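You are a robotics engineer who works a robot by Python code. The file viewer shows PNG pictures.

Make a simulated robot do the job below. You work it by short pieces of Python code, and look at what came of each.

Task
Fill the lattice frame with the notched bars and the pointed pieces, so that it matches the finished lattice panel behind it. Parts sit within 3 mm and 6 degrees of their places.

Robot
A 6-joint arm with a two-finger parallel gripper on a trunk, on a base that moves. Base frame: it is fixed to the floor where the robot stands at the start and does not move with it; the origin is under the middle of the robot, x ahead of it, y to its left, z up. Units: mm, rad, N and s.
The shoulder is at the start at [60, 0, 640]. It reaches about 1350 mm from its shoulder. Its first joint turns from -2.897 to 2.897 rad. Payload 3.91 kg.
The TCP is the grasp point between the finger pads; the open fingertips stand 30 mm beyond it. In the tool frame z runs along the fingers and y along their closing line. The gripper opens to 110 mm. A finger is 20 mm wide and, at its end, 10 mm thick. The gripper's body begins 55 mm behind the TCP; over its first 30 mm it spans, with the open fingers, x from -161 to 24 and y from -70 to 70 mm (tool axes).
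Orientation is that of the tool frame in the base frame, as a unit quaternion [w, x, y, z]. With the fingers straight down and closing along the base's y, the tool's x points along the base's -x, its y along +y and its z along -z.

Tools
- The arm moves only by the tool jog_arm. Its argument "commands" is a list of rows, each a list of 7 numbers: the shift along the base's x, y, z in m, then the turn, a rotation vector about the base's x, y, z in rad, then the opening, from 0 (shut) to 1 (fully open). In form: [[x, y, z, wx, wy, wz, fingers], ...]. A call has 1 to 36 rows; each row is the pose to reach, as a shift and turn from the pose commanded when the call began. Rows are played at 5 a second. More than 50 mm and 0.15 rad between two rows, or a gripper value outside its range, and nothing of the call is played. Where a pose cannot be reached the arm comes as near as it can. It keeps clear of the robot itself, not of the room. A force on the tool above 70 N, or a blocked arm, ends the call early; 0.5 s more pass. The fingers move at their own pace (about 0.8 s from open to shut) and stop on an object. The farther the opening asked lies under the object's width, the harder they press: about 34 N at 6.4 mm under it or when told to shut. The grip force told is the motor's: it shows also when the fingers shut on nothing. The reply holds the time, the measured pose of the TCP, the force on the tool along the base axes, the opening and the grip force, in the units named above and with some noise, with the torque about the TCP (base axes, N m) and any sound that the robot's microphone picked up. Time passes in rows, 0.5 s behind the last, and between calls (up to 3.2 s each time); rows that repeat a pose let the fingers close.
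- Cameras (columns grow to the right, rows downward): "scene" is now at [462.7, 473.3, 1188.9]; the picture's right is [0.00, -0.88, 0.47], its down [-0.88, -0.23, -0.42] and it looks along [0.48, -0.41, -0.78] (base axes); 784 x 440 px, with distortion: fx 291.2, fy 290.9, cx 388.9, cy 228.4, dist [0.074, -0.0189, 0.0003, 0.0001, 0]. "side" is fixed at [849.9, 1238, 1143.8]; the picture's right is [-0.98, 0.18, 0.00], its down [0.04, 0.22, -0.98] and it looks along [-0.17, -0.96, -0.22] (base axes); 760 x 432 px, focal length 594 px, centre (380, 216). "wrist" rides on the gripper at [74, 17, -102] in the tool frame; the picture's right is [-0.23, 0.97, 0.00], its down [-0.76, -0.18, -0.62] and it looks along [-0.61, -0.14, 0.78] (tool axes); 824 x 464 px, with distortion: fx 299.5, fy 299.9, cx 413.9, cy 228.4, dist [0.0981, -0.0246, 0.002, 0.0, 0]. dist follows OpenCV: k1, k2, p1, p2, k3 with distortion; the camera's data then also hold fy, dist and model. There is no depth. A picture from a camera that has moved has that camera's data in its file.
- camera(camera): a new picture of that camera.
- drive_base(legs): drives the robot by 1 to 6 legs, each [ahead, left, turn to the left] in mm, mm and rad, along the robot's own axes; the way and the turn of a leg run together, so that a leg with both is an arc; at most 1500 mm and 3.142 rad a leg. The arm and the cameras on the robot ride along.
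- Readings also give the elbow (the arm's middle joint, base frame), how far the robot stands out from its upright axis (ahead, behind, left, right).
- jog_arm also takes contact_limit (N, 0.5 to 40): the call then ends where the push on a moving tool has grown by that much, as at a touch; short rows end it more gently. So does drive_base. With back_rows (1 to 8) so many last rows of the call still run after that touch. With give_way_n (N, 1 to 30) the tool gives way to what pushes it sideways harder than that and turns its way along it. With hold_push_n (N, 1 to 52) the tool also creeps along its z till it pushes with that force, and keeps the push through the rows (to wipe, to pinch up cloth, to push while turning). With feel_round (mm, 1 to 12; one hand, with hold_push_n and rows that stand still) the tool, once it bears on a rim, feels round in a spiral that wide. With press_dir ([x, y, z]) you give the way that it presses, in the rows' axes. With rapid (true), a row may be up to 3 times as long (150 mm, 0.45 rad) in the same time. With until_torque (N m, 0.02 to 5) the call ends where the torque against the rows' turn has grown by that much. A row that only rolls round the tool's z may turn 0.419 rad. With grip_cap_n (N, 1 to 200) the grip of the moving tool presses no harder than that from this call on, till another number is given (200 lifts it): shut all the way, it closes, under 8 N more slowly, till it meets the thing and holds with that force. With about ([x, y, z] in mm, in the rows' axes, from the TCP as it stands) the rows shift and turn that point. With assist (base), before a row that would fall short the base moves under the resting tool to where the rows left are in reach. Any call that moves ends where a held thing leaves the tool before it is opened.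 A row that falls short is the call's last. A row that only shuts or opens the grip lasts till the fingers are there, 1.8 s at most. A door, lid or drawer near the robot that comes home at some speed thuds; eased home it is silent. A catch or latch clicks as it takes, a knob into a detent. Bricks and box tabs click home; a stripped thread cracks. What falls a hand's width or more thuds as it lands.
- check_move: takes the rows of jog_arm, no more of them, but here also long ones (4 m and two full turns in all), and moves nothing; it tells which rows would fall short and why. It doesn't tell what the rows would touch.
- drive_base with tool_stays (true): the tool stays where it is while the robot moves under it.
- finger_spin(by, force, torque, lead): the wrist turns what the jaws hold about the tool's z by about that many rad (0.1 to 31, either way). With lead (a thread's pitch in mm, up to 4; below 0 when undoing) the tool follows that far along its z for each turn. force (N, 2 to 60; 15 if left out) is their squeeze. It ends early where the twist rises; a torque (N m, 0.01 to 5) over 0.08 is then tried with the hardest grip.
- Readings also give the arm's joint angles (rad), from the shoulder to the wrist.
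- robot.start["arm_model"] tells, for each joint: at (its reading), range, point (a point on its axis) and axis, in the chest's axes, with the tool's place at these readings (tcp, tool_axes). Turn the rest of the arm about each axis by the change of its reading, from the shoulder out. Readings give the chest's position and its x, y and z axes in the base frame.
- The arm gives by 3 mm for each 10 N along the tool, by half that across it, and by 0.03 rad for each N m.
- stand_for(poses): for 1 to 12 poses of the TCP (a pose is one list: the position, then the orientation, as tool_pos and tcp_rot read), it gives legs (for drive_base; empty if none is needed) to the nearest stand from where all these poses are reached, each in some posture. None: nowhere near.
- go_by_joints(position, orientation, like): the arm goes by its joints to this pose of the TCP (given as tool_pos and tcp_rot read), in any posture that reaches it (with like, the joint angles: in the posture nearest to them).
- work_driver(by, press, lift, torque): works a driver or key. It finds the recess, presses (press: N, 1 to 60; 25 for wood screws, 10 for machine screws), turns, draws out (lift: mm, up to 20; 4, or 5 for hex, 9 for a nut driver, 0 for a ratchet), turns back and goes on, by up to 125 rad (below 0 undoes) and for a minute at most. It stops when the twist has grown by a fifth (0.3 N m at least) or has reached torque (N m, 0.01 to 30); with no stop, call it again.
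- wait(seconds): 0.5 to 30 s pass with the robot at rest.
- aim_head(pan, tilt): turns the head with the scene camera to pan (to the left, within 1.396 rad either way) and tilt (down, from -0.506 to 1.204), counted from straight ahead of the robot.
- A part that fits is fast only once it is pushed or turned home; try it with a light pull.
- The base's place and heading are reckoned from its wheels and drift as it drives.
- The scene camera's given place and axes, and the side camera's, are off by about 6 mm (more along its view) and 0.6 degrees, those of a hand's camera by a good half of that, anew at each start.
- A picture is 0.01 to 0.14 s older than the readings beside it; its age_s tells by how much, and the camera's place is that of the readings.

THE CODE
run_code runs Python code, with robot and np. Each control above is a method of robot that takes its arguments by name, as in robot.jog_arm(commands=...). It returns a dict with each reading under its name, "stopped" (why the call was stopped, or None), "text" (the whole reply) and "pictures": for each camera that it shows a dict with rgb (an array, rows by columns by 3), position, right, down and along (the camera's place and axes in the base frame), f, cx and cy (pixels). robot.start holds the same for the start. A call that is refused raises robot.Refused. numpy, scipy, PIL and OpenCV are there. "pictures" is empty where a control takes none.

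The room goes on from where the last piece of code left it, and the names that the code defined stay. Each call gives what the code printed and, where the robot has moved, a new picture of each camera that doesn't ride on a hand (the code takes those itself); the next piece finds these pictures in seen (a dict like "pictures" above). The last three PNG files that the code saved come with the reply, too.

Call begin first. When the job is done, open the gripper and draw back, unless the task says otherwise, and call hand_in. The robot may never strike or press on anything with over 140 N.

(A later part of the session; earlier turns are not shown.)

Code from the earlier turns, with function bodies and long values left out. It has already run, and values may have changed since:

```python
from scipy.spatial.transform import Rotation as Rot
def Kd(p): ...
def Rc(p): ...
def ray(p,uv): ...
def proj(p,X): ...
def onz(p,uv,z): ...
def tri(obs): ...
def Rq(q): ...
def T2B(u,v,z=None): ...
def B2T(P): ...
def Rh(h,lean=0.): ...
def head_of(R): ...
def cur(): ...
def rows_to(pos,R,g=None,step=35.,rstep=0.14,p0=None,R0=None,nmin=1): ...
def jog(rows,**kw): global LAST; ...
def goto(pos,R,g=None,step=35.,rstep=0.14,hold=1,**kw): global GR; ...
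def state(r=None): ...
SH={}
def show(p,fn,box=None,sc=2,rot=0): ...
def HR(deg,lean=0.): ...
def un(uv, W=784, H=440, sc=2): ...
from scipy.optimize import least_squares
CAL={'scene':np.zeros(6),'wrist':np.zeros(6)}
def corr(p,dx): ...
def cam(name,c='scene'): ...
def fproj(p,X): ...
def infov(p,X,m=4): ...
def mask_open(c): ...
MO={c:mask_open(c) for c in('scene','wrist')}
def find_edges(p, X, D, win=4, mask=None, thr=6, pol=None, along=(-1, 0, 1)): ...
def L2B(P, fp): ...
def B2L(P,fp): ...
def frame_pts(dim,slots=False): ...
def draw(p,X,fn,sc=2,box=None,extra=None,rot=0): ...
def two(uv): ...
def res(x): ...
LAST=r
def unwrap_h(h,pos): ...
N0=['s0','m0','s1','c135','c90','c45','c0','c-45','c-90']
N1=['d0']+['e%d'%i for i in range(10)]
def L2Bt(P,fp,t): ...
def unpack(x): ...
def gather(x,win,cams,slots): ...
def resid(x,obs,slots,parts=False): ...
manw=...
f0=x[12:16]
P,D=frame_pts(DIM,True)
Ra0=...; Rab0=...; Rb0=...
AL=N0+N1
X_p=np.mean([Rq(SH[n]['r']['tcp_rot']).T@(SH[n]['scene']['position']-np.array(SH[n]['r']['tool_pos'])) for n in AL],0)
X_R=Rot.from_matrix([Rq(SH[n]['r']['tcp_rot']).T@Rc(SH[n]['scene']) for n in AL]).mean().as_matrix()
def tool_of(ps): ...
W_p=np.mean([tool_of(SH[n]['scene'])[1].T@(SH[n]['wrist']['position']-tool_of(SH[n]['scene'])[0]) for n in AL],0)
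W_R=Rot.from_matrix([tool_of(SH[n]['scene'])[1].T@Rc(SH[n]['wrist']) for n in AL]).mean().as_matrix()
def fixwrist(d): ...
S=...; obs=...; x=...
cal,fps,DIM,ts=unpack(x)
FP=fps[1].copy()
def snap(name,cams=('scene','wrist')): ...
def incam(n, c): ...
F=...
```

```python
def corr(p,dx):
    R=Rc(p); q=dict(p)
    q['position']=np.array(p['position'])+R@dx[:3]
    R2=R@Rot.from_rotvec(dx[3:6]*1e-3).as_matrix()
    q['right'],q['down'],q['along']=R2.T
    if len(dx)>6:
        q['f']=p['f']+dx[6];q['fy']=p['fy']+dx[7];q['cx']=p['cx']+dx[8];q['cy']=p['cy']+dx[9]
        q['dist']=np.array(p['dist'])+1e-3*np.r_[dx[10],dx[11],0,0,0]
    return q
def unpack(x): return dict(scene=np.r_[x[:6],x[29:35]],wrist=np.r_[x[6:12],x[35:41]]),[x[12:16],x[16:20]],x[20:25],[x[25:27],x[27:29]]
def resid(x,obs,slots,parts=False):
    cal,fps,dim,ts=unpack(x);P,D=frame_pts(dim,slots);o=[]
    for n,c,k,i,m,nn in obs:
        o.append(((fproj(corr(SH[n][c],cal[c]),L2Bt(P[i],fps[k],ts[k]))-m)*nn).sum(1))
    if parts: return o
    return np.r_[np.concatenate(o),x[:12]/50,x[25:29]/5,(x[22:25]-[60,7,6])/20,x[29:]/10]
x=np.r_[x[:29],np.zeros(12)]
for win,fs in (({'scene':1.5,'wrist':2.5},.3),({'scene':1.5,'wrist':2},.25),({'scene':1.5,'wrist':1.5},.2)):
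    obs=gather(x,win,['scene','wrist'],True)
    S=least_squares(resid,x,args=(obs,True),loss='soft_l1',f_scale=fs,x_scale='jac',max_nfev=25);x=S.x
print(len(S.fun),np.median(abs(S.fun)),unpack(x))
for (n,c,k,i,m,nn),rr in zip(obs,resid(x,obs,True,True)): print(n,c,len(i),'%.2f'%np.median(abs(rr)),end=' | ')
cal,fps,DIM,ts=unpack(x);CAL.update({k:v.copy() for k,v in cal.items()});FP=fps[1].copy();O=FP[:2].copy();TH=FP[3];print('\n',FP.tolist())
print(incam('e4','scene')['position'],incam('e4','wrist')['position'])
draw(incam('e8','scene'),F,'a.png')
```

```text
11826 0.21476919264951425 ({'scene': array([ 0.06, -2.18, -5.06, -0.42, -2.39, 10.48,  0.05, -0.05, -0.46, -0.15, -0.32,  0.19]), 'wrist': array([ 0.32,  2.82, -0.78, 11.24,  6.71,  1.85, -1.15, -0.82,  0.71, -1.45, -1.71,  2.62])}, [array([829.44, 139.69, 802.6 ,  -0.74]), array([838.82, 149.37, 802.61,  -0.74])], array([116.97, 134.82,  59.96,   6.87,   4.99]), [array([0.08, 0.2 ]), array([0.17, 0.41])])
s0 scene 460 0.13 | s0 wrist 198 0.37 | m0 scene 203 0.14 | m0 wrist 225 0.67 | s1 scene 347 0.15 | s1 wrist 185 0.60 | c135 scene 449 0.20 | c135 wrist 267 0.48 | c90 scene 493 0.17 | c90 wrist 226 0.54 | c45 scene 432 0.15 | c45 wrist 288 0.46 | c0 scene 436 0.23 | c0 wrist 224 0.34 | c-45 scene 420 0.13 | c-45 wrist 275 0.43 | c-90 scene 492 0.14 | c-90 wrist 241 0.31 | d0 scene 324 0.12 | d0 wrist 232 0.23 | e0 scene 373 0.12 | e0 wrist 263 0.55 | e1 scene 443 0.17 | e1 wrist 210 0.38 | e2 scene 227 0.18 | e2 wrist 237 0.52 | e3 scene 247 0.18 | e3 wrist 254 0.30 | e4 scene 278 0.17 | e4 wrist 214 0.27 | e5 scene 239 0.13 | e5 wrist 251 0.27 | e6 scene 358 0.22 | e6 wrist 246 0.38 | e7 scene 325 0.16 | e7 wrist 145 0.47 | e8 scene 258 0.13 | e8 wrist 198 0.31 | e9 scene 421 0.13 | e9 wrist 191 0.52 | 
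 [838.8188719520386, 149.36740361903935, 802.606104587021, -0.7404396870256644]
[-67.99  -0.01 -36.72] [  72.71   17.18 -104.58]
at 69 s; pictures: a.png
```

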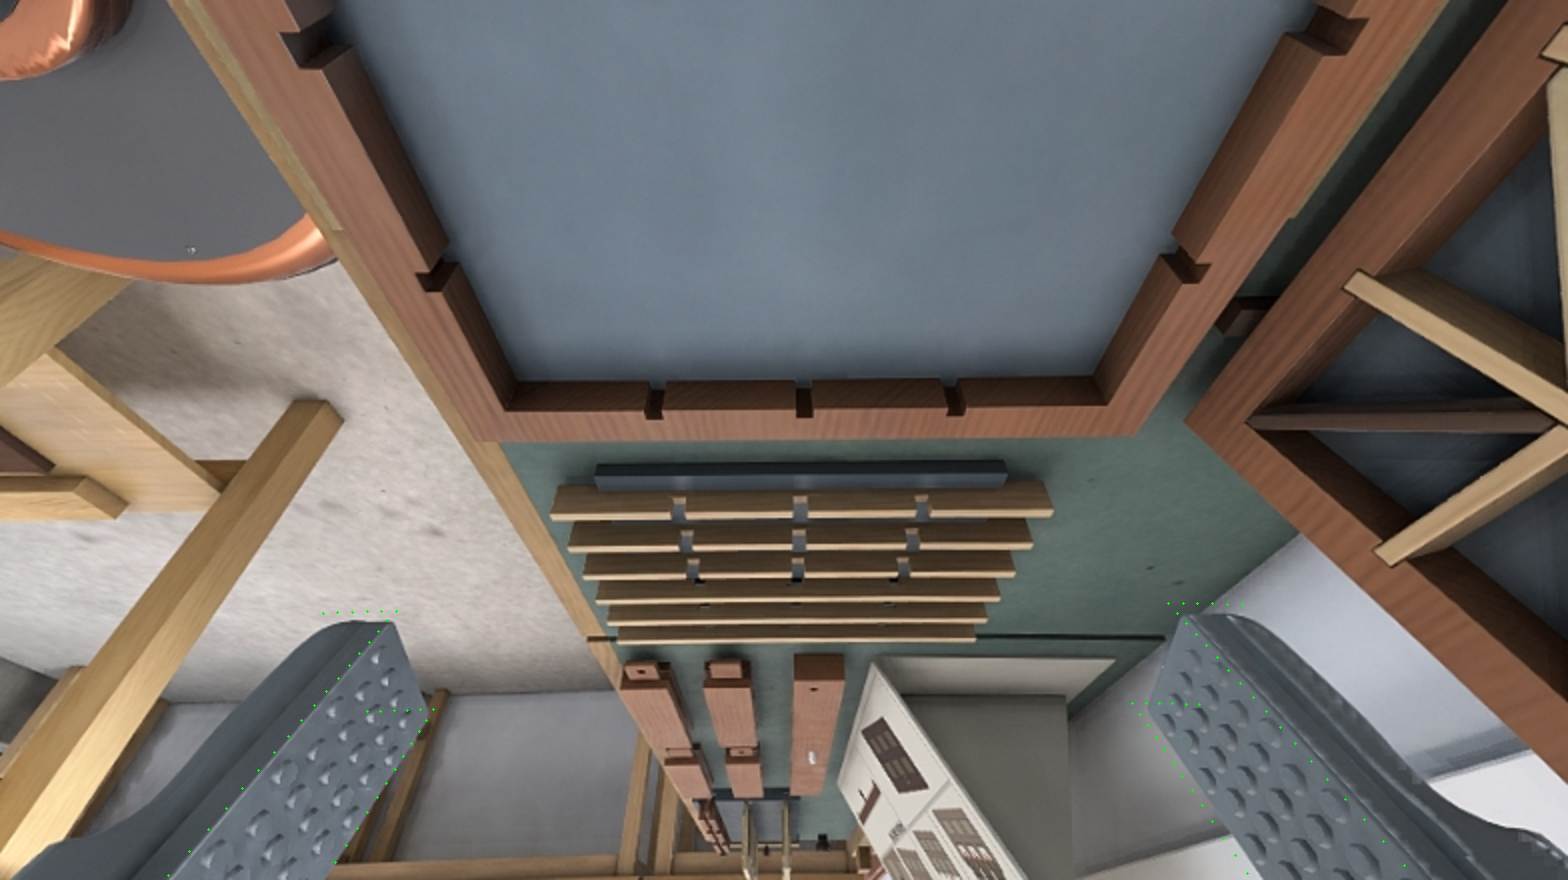

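```python
for k in CAL: pass
print('board corner',B2L(onz(cam('s0'),un((1383,393)),780),fps[0]))
views=[('b0',170,0,920,90,0),('b1',240,60,900,0,0),('b2',240,-60,900,0,0),('b3',270,0,920,-90,0)]
for n,u,v,z,hd,ln in views:
    r=goto(T2B(u,v,z),HR(hd,ln)); state(); snap(n)
    if r['stopped']: break
show(SH['b0']['scene'],'a.png');show(SH['b1']['scene'],'b.png');show(SH['b3']['scene'],'c.png')
```

```text
board corner [[429.97  67.61 -22.6 ]]
T [169.69  -2.36 921.  ] h_rel 90.0 z-axis [0.0, 0.0, -1.0] F [0.2, -1.5, 1.1] w 110.3 gf 0.1 q [1.093, -0.024, 0.0, 1.873, 0.003, 1.286, -1.909] t 70.9
T [240.    61.08 898.3 ] h_rel -0.0 z-axis [0.001, 0.002, -1.0] F [0.6, 0.3, 0.1] w 110.3 gf 0.1 q [1.161, 0.122, 0.0, 1.747, 0.0, 1.272, -0.407] t 73.8
T [239.27 -59.07 900.8 ] h_rel 0.2 z-axis [-0.001, -0.002, -1.0] F [0.8, 0.6, 0.1] w 110.3 gf 0.1 q [1.244, -0.056, 0.0, 1.944, 0.0, 1.251, -0.494] t 75.2
T [270.51  -0.31 919.9 ] h_rel -90.1 z-axis [-0.004, 0.005, -1.0] F [0.7, -1.1, -0.5] w 110.3 gf 0.0 q [1.244, 0.049, 0.0, 1.794, -0.002, 1.3, 1.082] t 77.9
at 78 s; pictures: scene, side, a.png, b.png, c.png
```

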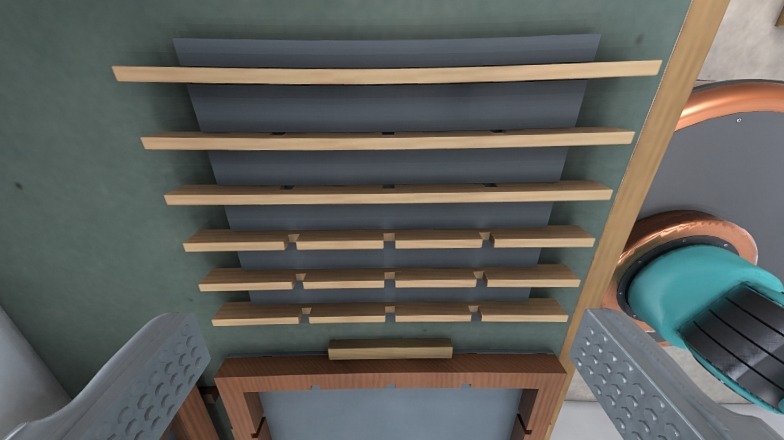

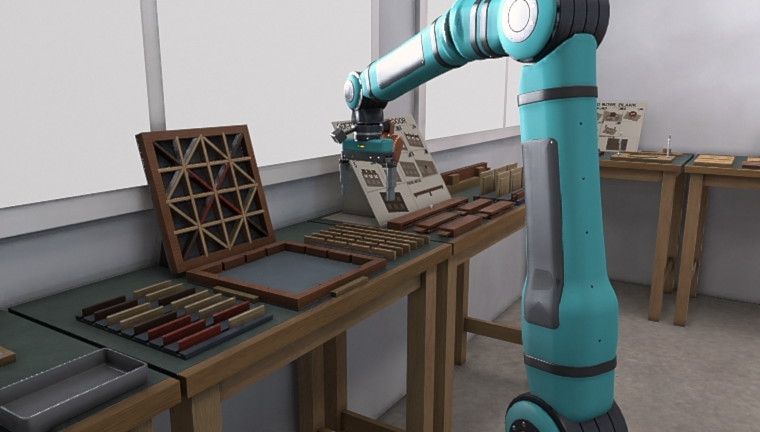

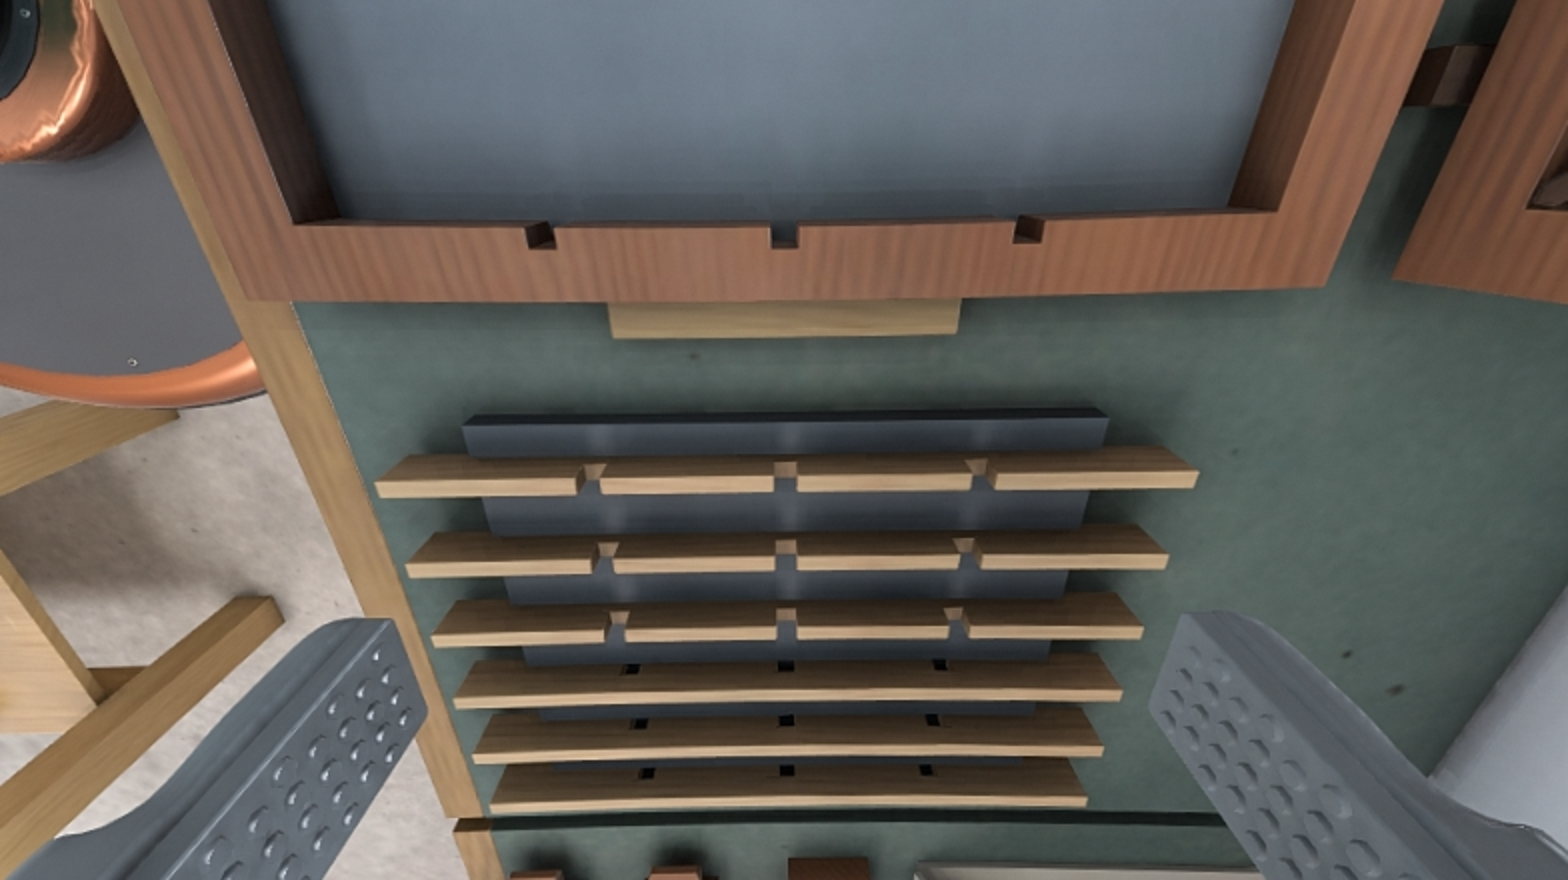

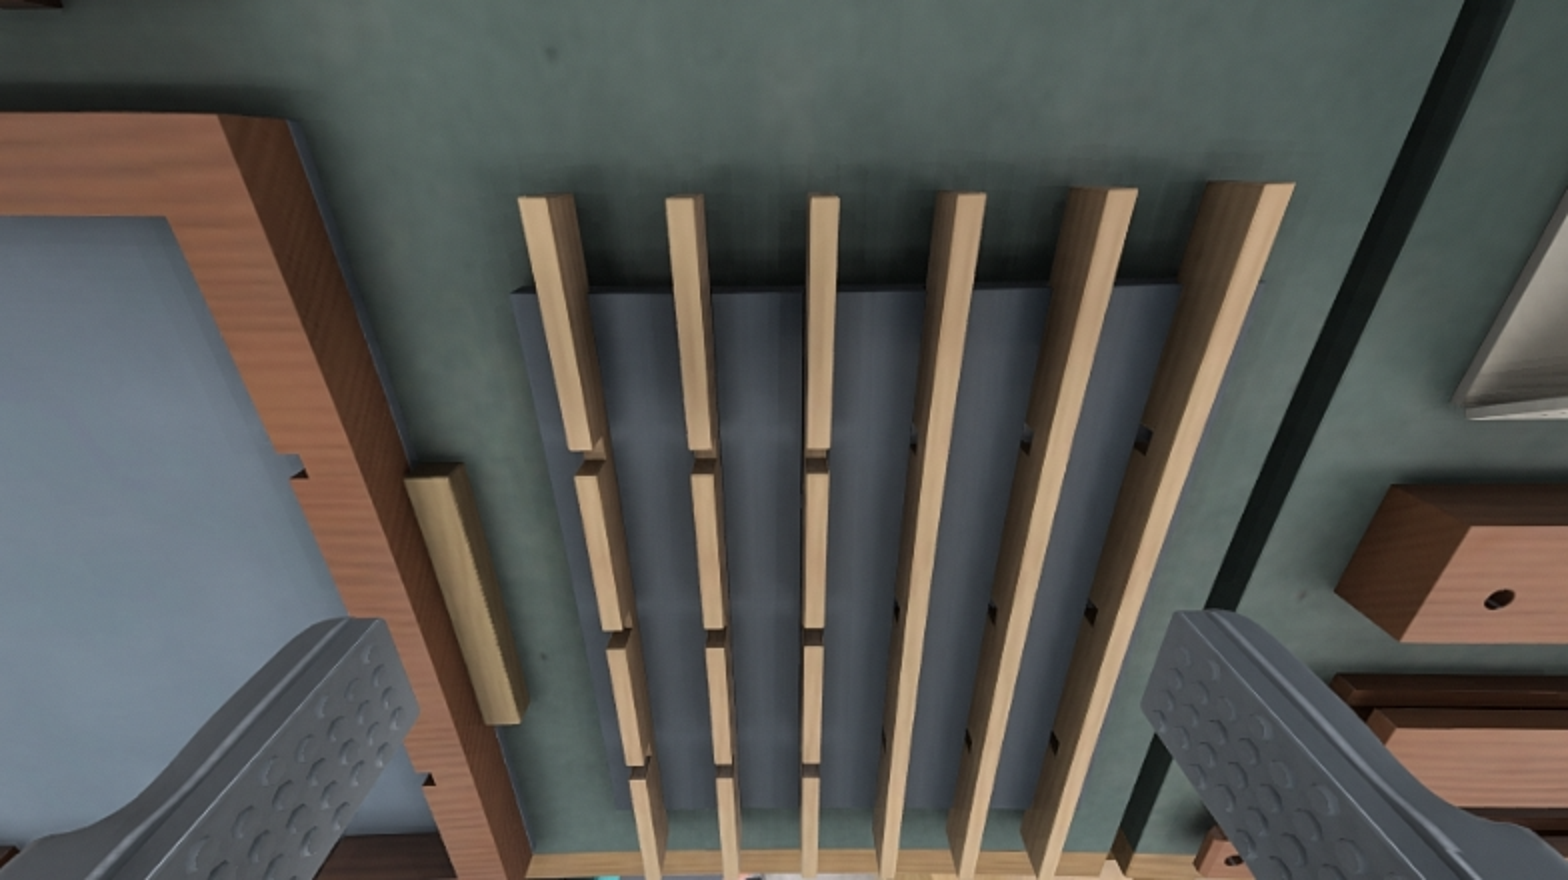

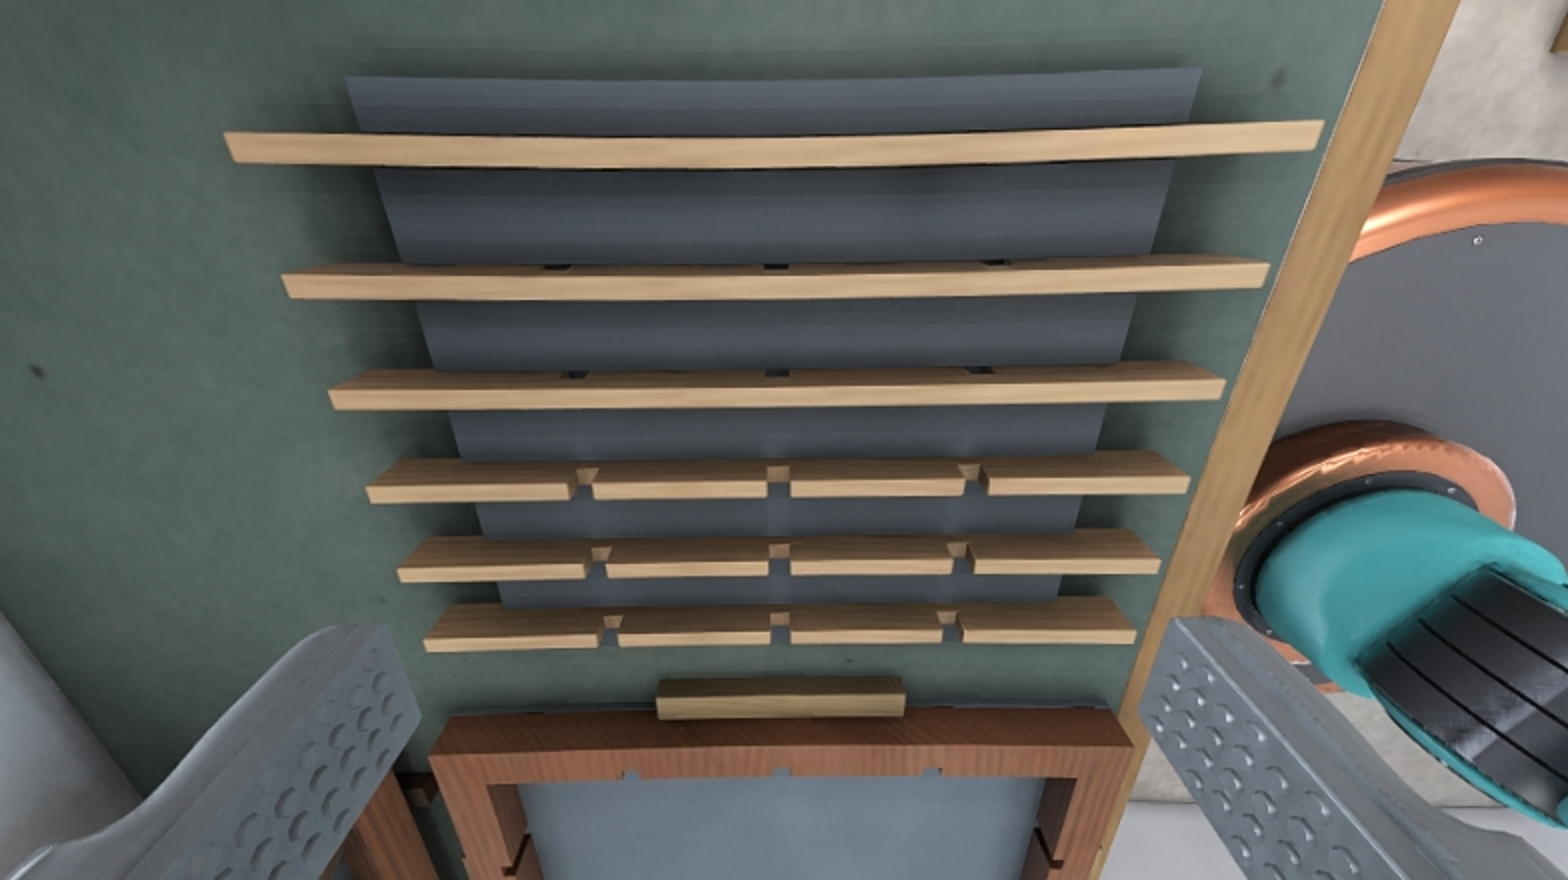

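```python
def tl(obs): 
    X,e=tri([(cam(n),two(uv)) for n,uv in obs]); return B2L(X,FP)[0],np.round(e,1)
print('bar0 far-left top',tl([('b0',(1200,471)),('b1',(518,197)),('b3',(425,651))]))
print('bar5 far-right top',tl([('b0',(1086,805)),('b1',(1296,183)),('b3',(223,132))]))
print('bar0 near-left top',tl([('b0',(375,482)),('b3',(1134,643))]))
print('bar0 far-left bottom', B2L(onz(cam('b0'),two((1168,447)),785),FP), B2L(onz(cam('b0'),two((1168,447)),783),FP))
print('rack corner',tl([('b0',(1108,416)),('b1',(511,293))]))
print('floor',tl([('e4',(474,757)),('e7',(1088,795))]),tl([('e4',(1096,757)),('e7',(243,116))]))
def bar_pts(L,t,notch=False):
    ss=np.array([s_ for s_ in np.arange(-118,119,3.) if min(abs(s_-k*60) for k in(-1,0,1))>6])
    P=[(s_,sg*t/2,0) for sg in(-1,1) for s_ in ss];D=[(1,0,0)]*len(P)
    for sg in(-1,1):
        for f in(-1.2,-0.4,0.4,1.2): P.append((sg*L/2,f,0));D.append((0,1,0))
    return np.array(P,float),np.array(D,float)
def place(P,q):  # part frame x along; q=(u,v,z,angle) in frame-local
    c,s_=np.cos(q[3]),np.sin(q[3])
    return np.c_[q[0]+c*P[:,0]-s_*P[:,1],q[1]+s_*P[:,0]+c*P[:,1],q[2]+P[:,2]]
def pdir(D,q): return L2B(place(D,np.r_[0,0,0,q[3]]),FP)-FP[:3]
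def fit_parts(names,qs,shape,ptsf,wins=(3,2,1.5),free_shape=True,masks=None,cams=('scene',)):
    qs=np.array(qs,float);n=len(qs)
    y=np.r_[qs[:,[0,1,3]].ravel(),qs[0,2],shape]
    def up(y): 
        q=y[:3*n].reshape(n,3);return np.c_[q[:,:2],np.full(n,y[3*n]),q[:,2]],y[3*n+1:]
    y0=y.copy()
    for win in wins:
        Q,sh=up(y);P,D=ptsf(*sh);obs=[]
        for nm in names:
          for c in cams:
            p=cam(nm,c)
            for j in range(n):
                i,m,nn=find_edges(p,L2B(place(P,Q[j]),FP),pdir(D,Q[j]),win,(masks or MO)[c])
                if len(i): obs.append((p,j,i,m,nn))
        def rs(y):
            Q,sh=up(y);P,D=ptsf(*sh)
            return np.r_[np.concatenate([((fproj(p,L2B(place(P[i],Q[j]),FP))-m)*nn).sum(1) for p,j,i,m,nn in obs]),(y-y0)[:3*n]*0.01,(y-y0)[3*n:]*(0.01 if free_shape else 100)]
        S=least_squares(rs,y,loss='soft_l1',f_scale=0.25,x_scale='jac',max_nfev=20);y=S.x
    Q,sh=up(y)
    return Q,sh,np.median(abs(S.fun))
```

```text
bar0 far-left top (array([187.38, 121.91,   0.01]), array([0.3, 1.2, 0.8]))
bar5 far-right top (array([342.73, 121.64,  -0.09]), array([0.7, 1.3, 0.5]))
bar0 near-left top (array([ 187.33, -121.  ,    0.24]), array([0.4, 0.3]))
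bar0 far-left bottom [[187.9  123.5  -17.61]] [[188.89 124.95 -19.61]]
rack corner (array([175.15,  99.8 , -13.81]), array([0.3, 0.4]))
floor (array([-35.97,  33.65,  89.3 ]), array([20.4, 18.2])) (array([-74.56, 130.74, 224.67]), array([174.7, 270.7]))
at 78 s; pictures: none, as the robot has not moved
```

```python
QB,shB,e=fit_parts(['b0','b1','b2','b3'],[(190.3+30*k,0.3,0,np.pi/2) for k in range(6)],[243,6],bar_pts)
print(np.c_[QB[:,:3],np.degrees(QB[:,3])],shB,e)
print('floor',tl([('e4',(1096,757)),('e7',(243,116))]) if 0 else '',tl([('e4',(474,757)),('e7',(243,116))]),tl([('e4',(1096,757)),('e7',(488,798))]))
Pb,Db=bar_pts(*shB)
draw(cam('b2'),np.vstack([L2B(place(Pb,q),FP) for q in QB]),'a.png')
r=goto(T2B(200,-20,960),HR(0))
views=[('p0',-250,40,930,0,0),('p1',-210,0,930,-90,0),('p2',-270,-50,900,-90,0),('p3',-270,50,900,-90,0),('p4',-260,-40,900,0,0),('p5',-290,0,930,90,0)]
for n,u,v,z,hd,ln in views:
    if n=='p0': r=goto(T2B(-250,-20,960),HR(0))
    r=goto(T2B(u,v,z),HR(hd,ln)); state(); snap(n)
    if r['stopped']: break
show(SH['p0']['scene'],'b.png');show(SH['p1']['scene'],'c.png')
```

```text
[[189.92   0.13   0.05  90.  ]
 [219.87   0.16   0.05  89.99]
 [249.88   0.15   0.05  89.98]
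 [279.84   0.14   0.05  89.97]
 [309.8    0.1    0.05  89.95]
 [339.79   0.05   0.05  89.95]] [242.75   5.8 ] 0.16776081641474627
floor  (array([-116.76, -115.25,  -16.73]), array([0.5, 0.8])) (array([ 118.63, -118.33,  -18.99]), array([0., 0.]))
T [-250.72   40.83  931.  ] h_rel 0.1 z-axis [0.001, 0.002, -1.0] F [-0.4, 0.1, 0.7] w 110.3 gf 0.0 q [0.377, 0.063, 0.0, 1.758, 0.002, 1.319, 0.374] t 85.2
T [-210.57    0.31  930.9 ] h_rel -90.2 z-axis [0.006, 0.001, -1.0] F [-0.1, 0.5, -0.1] w 110.3 gf 0.0 q [0.417, -0.024, 0.0, 1.854, 0.002, 1.306, 1.909] t 88.0
T [-270.6   -48.59  900.6 ] h_rel -90.2 z-axis [-0.001, -0.007, -1.0] F [-0.1, 0.9, -0.6] w 110.3 gf 0.0 q [0.281, -0.049, 0.0, 1.936, -0.007, 1.251, 2.047] t 89.2
T [-269.66   49.54  898.3 ] h_rel -90.0 z-axis [-0.007, 0.006, -1.0] F [-1.6, 0.2, -0.3] w 110.3 gf 0.0 q [0.356, 0.099, 0.0, 1.773, 0.007, 1.272, 1.967] t 90.4
T [-258.48  -40.36  901.8 ] h_rel 0.1 z-axis [0.001, 0.004, -1.0] F [0.1, 0.5, 0.4] w 110.3 gf 0.0 q [0.309, -0.044, 0.0, 1.929, 0.002, 1.255, 0.442] t 93.3
T [-289.93    0.12  930.1 ] h_rel 90.1 z-axis [-0.004, -0.002, -1.0] F [-0.1, 0.0, 0.2] w 110.3 gf 0.1 q [0.29, 0.03, 0.0, 1.796, -0.002, 1.314, -1.108] t 96.1
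at 96 s; pictures: scene, side, a.png, b.png, c.png
```

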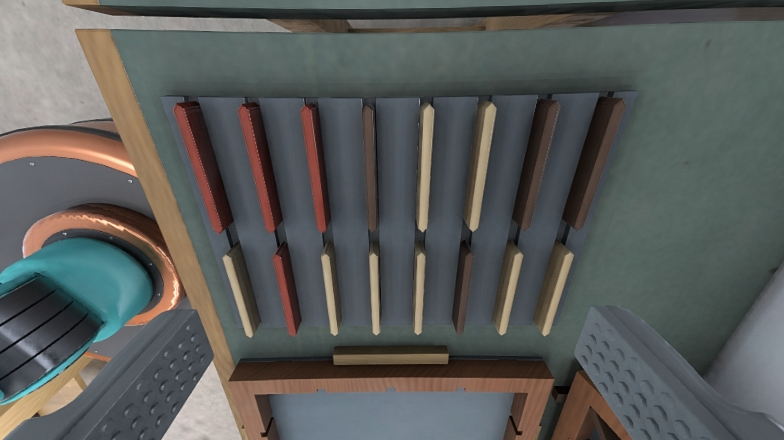

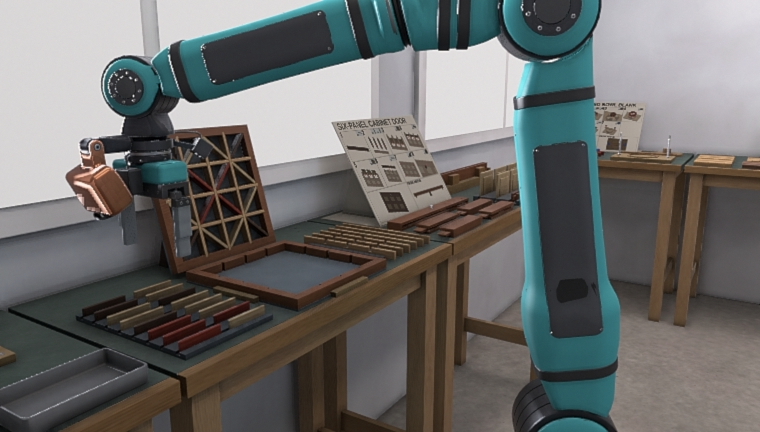

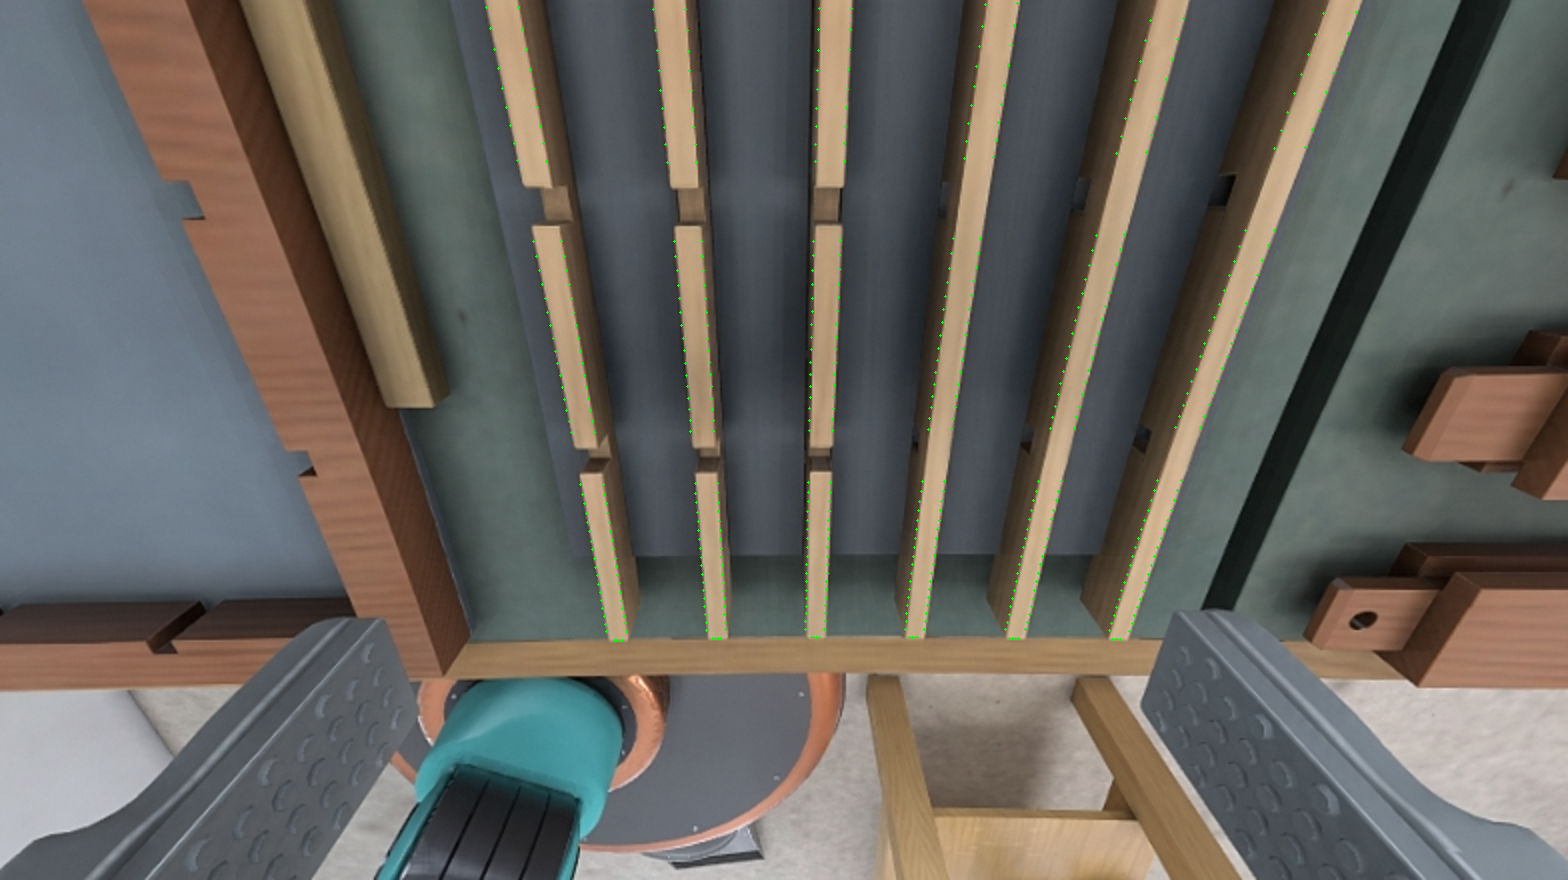

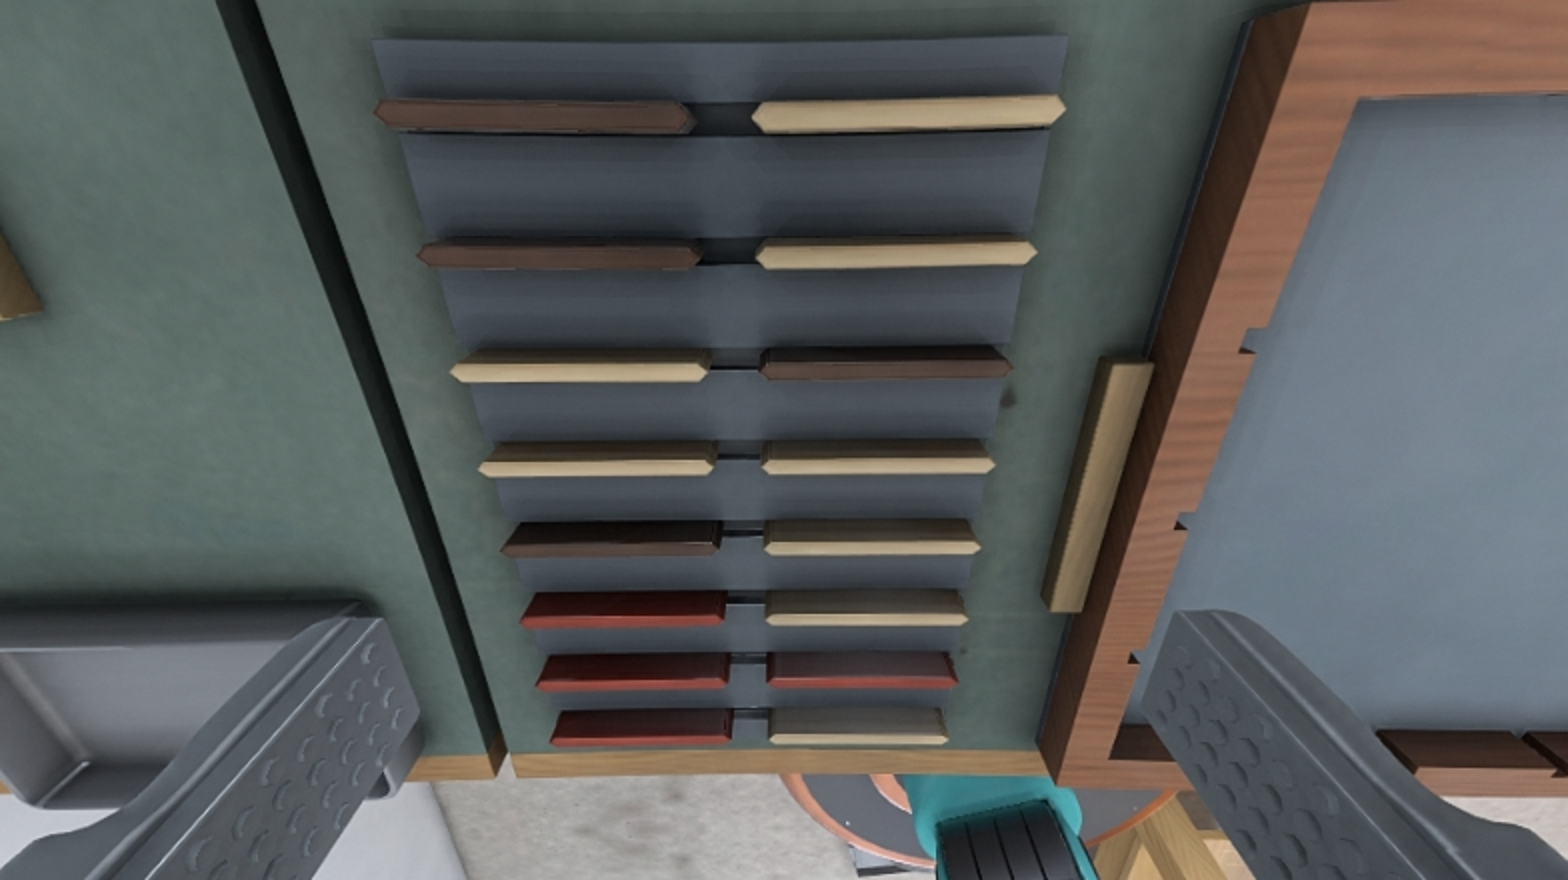

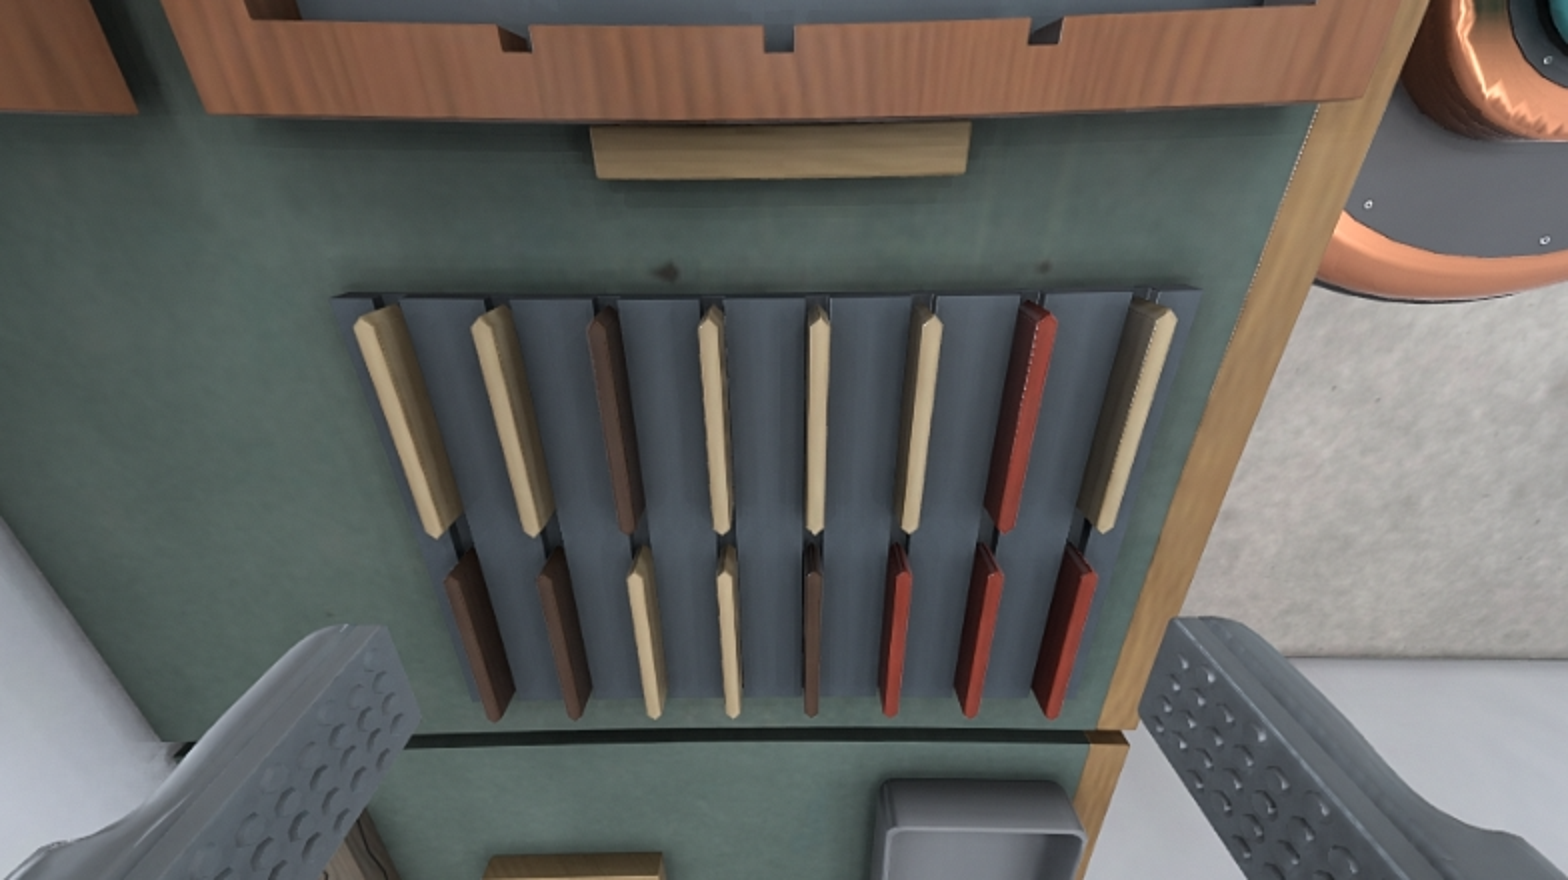

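```python
print(tl([('p0',(1066,110)),('p1',(364,315))]),tl([('p0',(752,117)),('p1',(437,539))]),tl([('p0',(373,111)),('p1',(494,722))]),tl([('p0',(549,740)),('p1',(1053,720))]),tl([('p0',(948,737)),('p1',(1170,308))]))
```

```text
(array([-182.2 ,  116.59,   -1.54]), array([0.3, 0.3])) (array([-257.4 ,  116.83,   -0.22]), array([0.2, 0.1])) (array([-346.68,  117.41,   -0.05]), array([0.5, 0.3])) (array([-348.41, -107.83,   -1.62]), array([1., 1.])) (array([-182.82, -107.62,   -1.78]), array([0.3, 0.5]))
at 96 s; pictures: none, as the robot has not moved
```

```python
def piece_pts(L,t):
    ss=np.arange(-32,32.1,2.)
    P=[(s_,sg*t/2,0) for sg in(-1,1) for s_ in ss];D=[(1,0,0)]*len(P)
    for sx in(-1,1):
        for sy in(-1,1):
            for f in(1.1,1.4,1.7,2.0):
                P.append((sx*(L/2-f),sy*f,0));D.append((-sx*.7071,sy*.7071,0))
    return np.array(P,float),np.array(D,float)
q0=[(u,116.7-32*k,-0.3,0) for u in(-220,-310) for k in range(8)]
QP,shP,e=fit_parts(['p0','p1','p2','p3','p4','p5'],q0,[75,6],piece_pts,wins=(2.5,2,1.5))
print(np.c_[QP[:,:3],np.degrees(QP[:,3])],shP,e)
Pp,Dp=piece_pts(*shP)
draw(cam('p2'),np.vstack([L2B(place(Pp,q),FP) for q in QP]),'a.png')
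show(SH['p3']['scene'],'b.png',box=(200,0,600,230),sc=4)
show(SH['p4']['scene'],'c.png',box=(200,0,600,230),sc=4)
COL=['L','L','D','L','L','L','R','L','D','D','L','L','D','R','R','R']
```

```text
[[-220.12  117.11   -0.36    0.05]
 [-220.16   85.04   -0.36    0.03]
 [-220.09   53.06   -0.36    0.01]
 [-220.21   21.01   -0.36    0.02]
 [-220.23  -10.97   -0.36   -0.02]
 [-220.2   -42.98   -0.36    0.  ]
 [-220.33  -74.87   -0.36    0.04]
 [-220.28 -106.94   -0.36   -0.09]
 [-310.07  117.07   -0.36    0.01]
 [-310.04   85.05   -0.36   -0.04]
 [-310.14   53.07   -0.36   -0.01]
 [-310.17   21.02   -0.36    0.02]
 [-310.21  -10.82   -0.36    0.1 ]
 [-310.14  -42.93   -0.36   -0.06]
 [-310.16  -74.9    -0.36    0.01]
 [-310.25 -106.82   -0.36   -0.03]] [74.68  5.48] 0.19878788449896712
at 96 s; pictures: a.png, b.png, c.png
```

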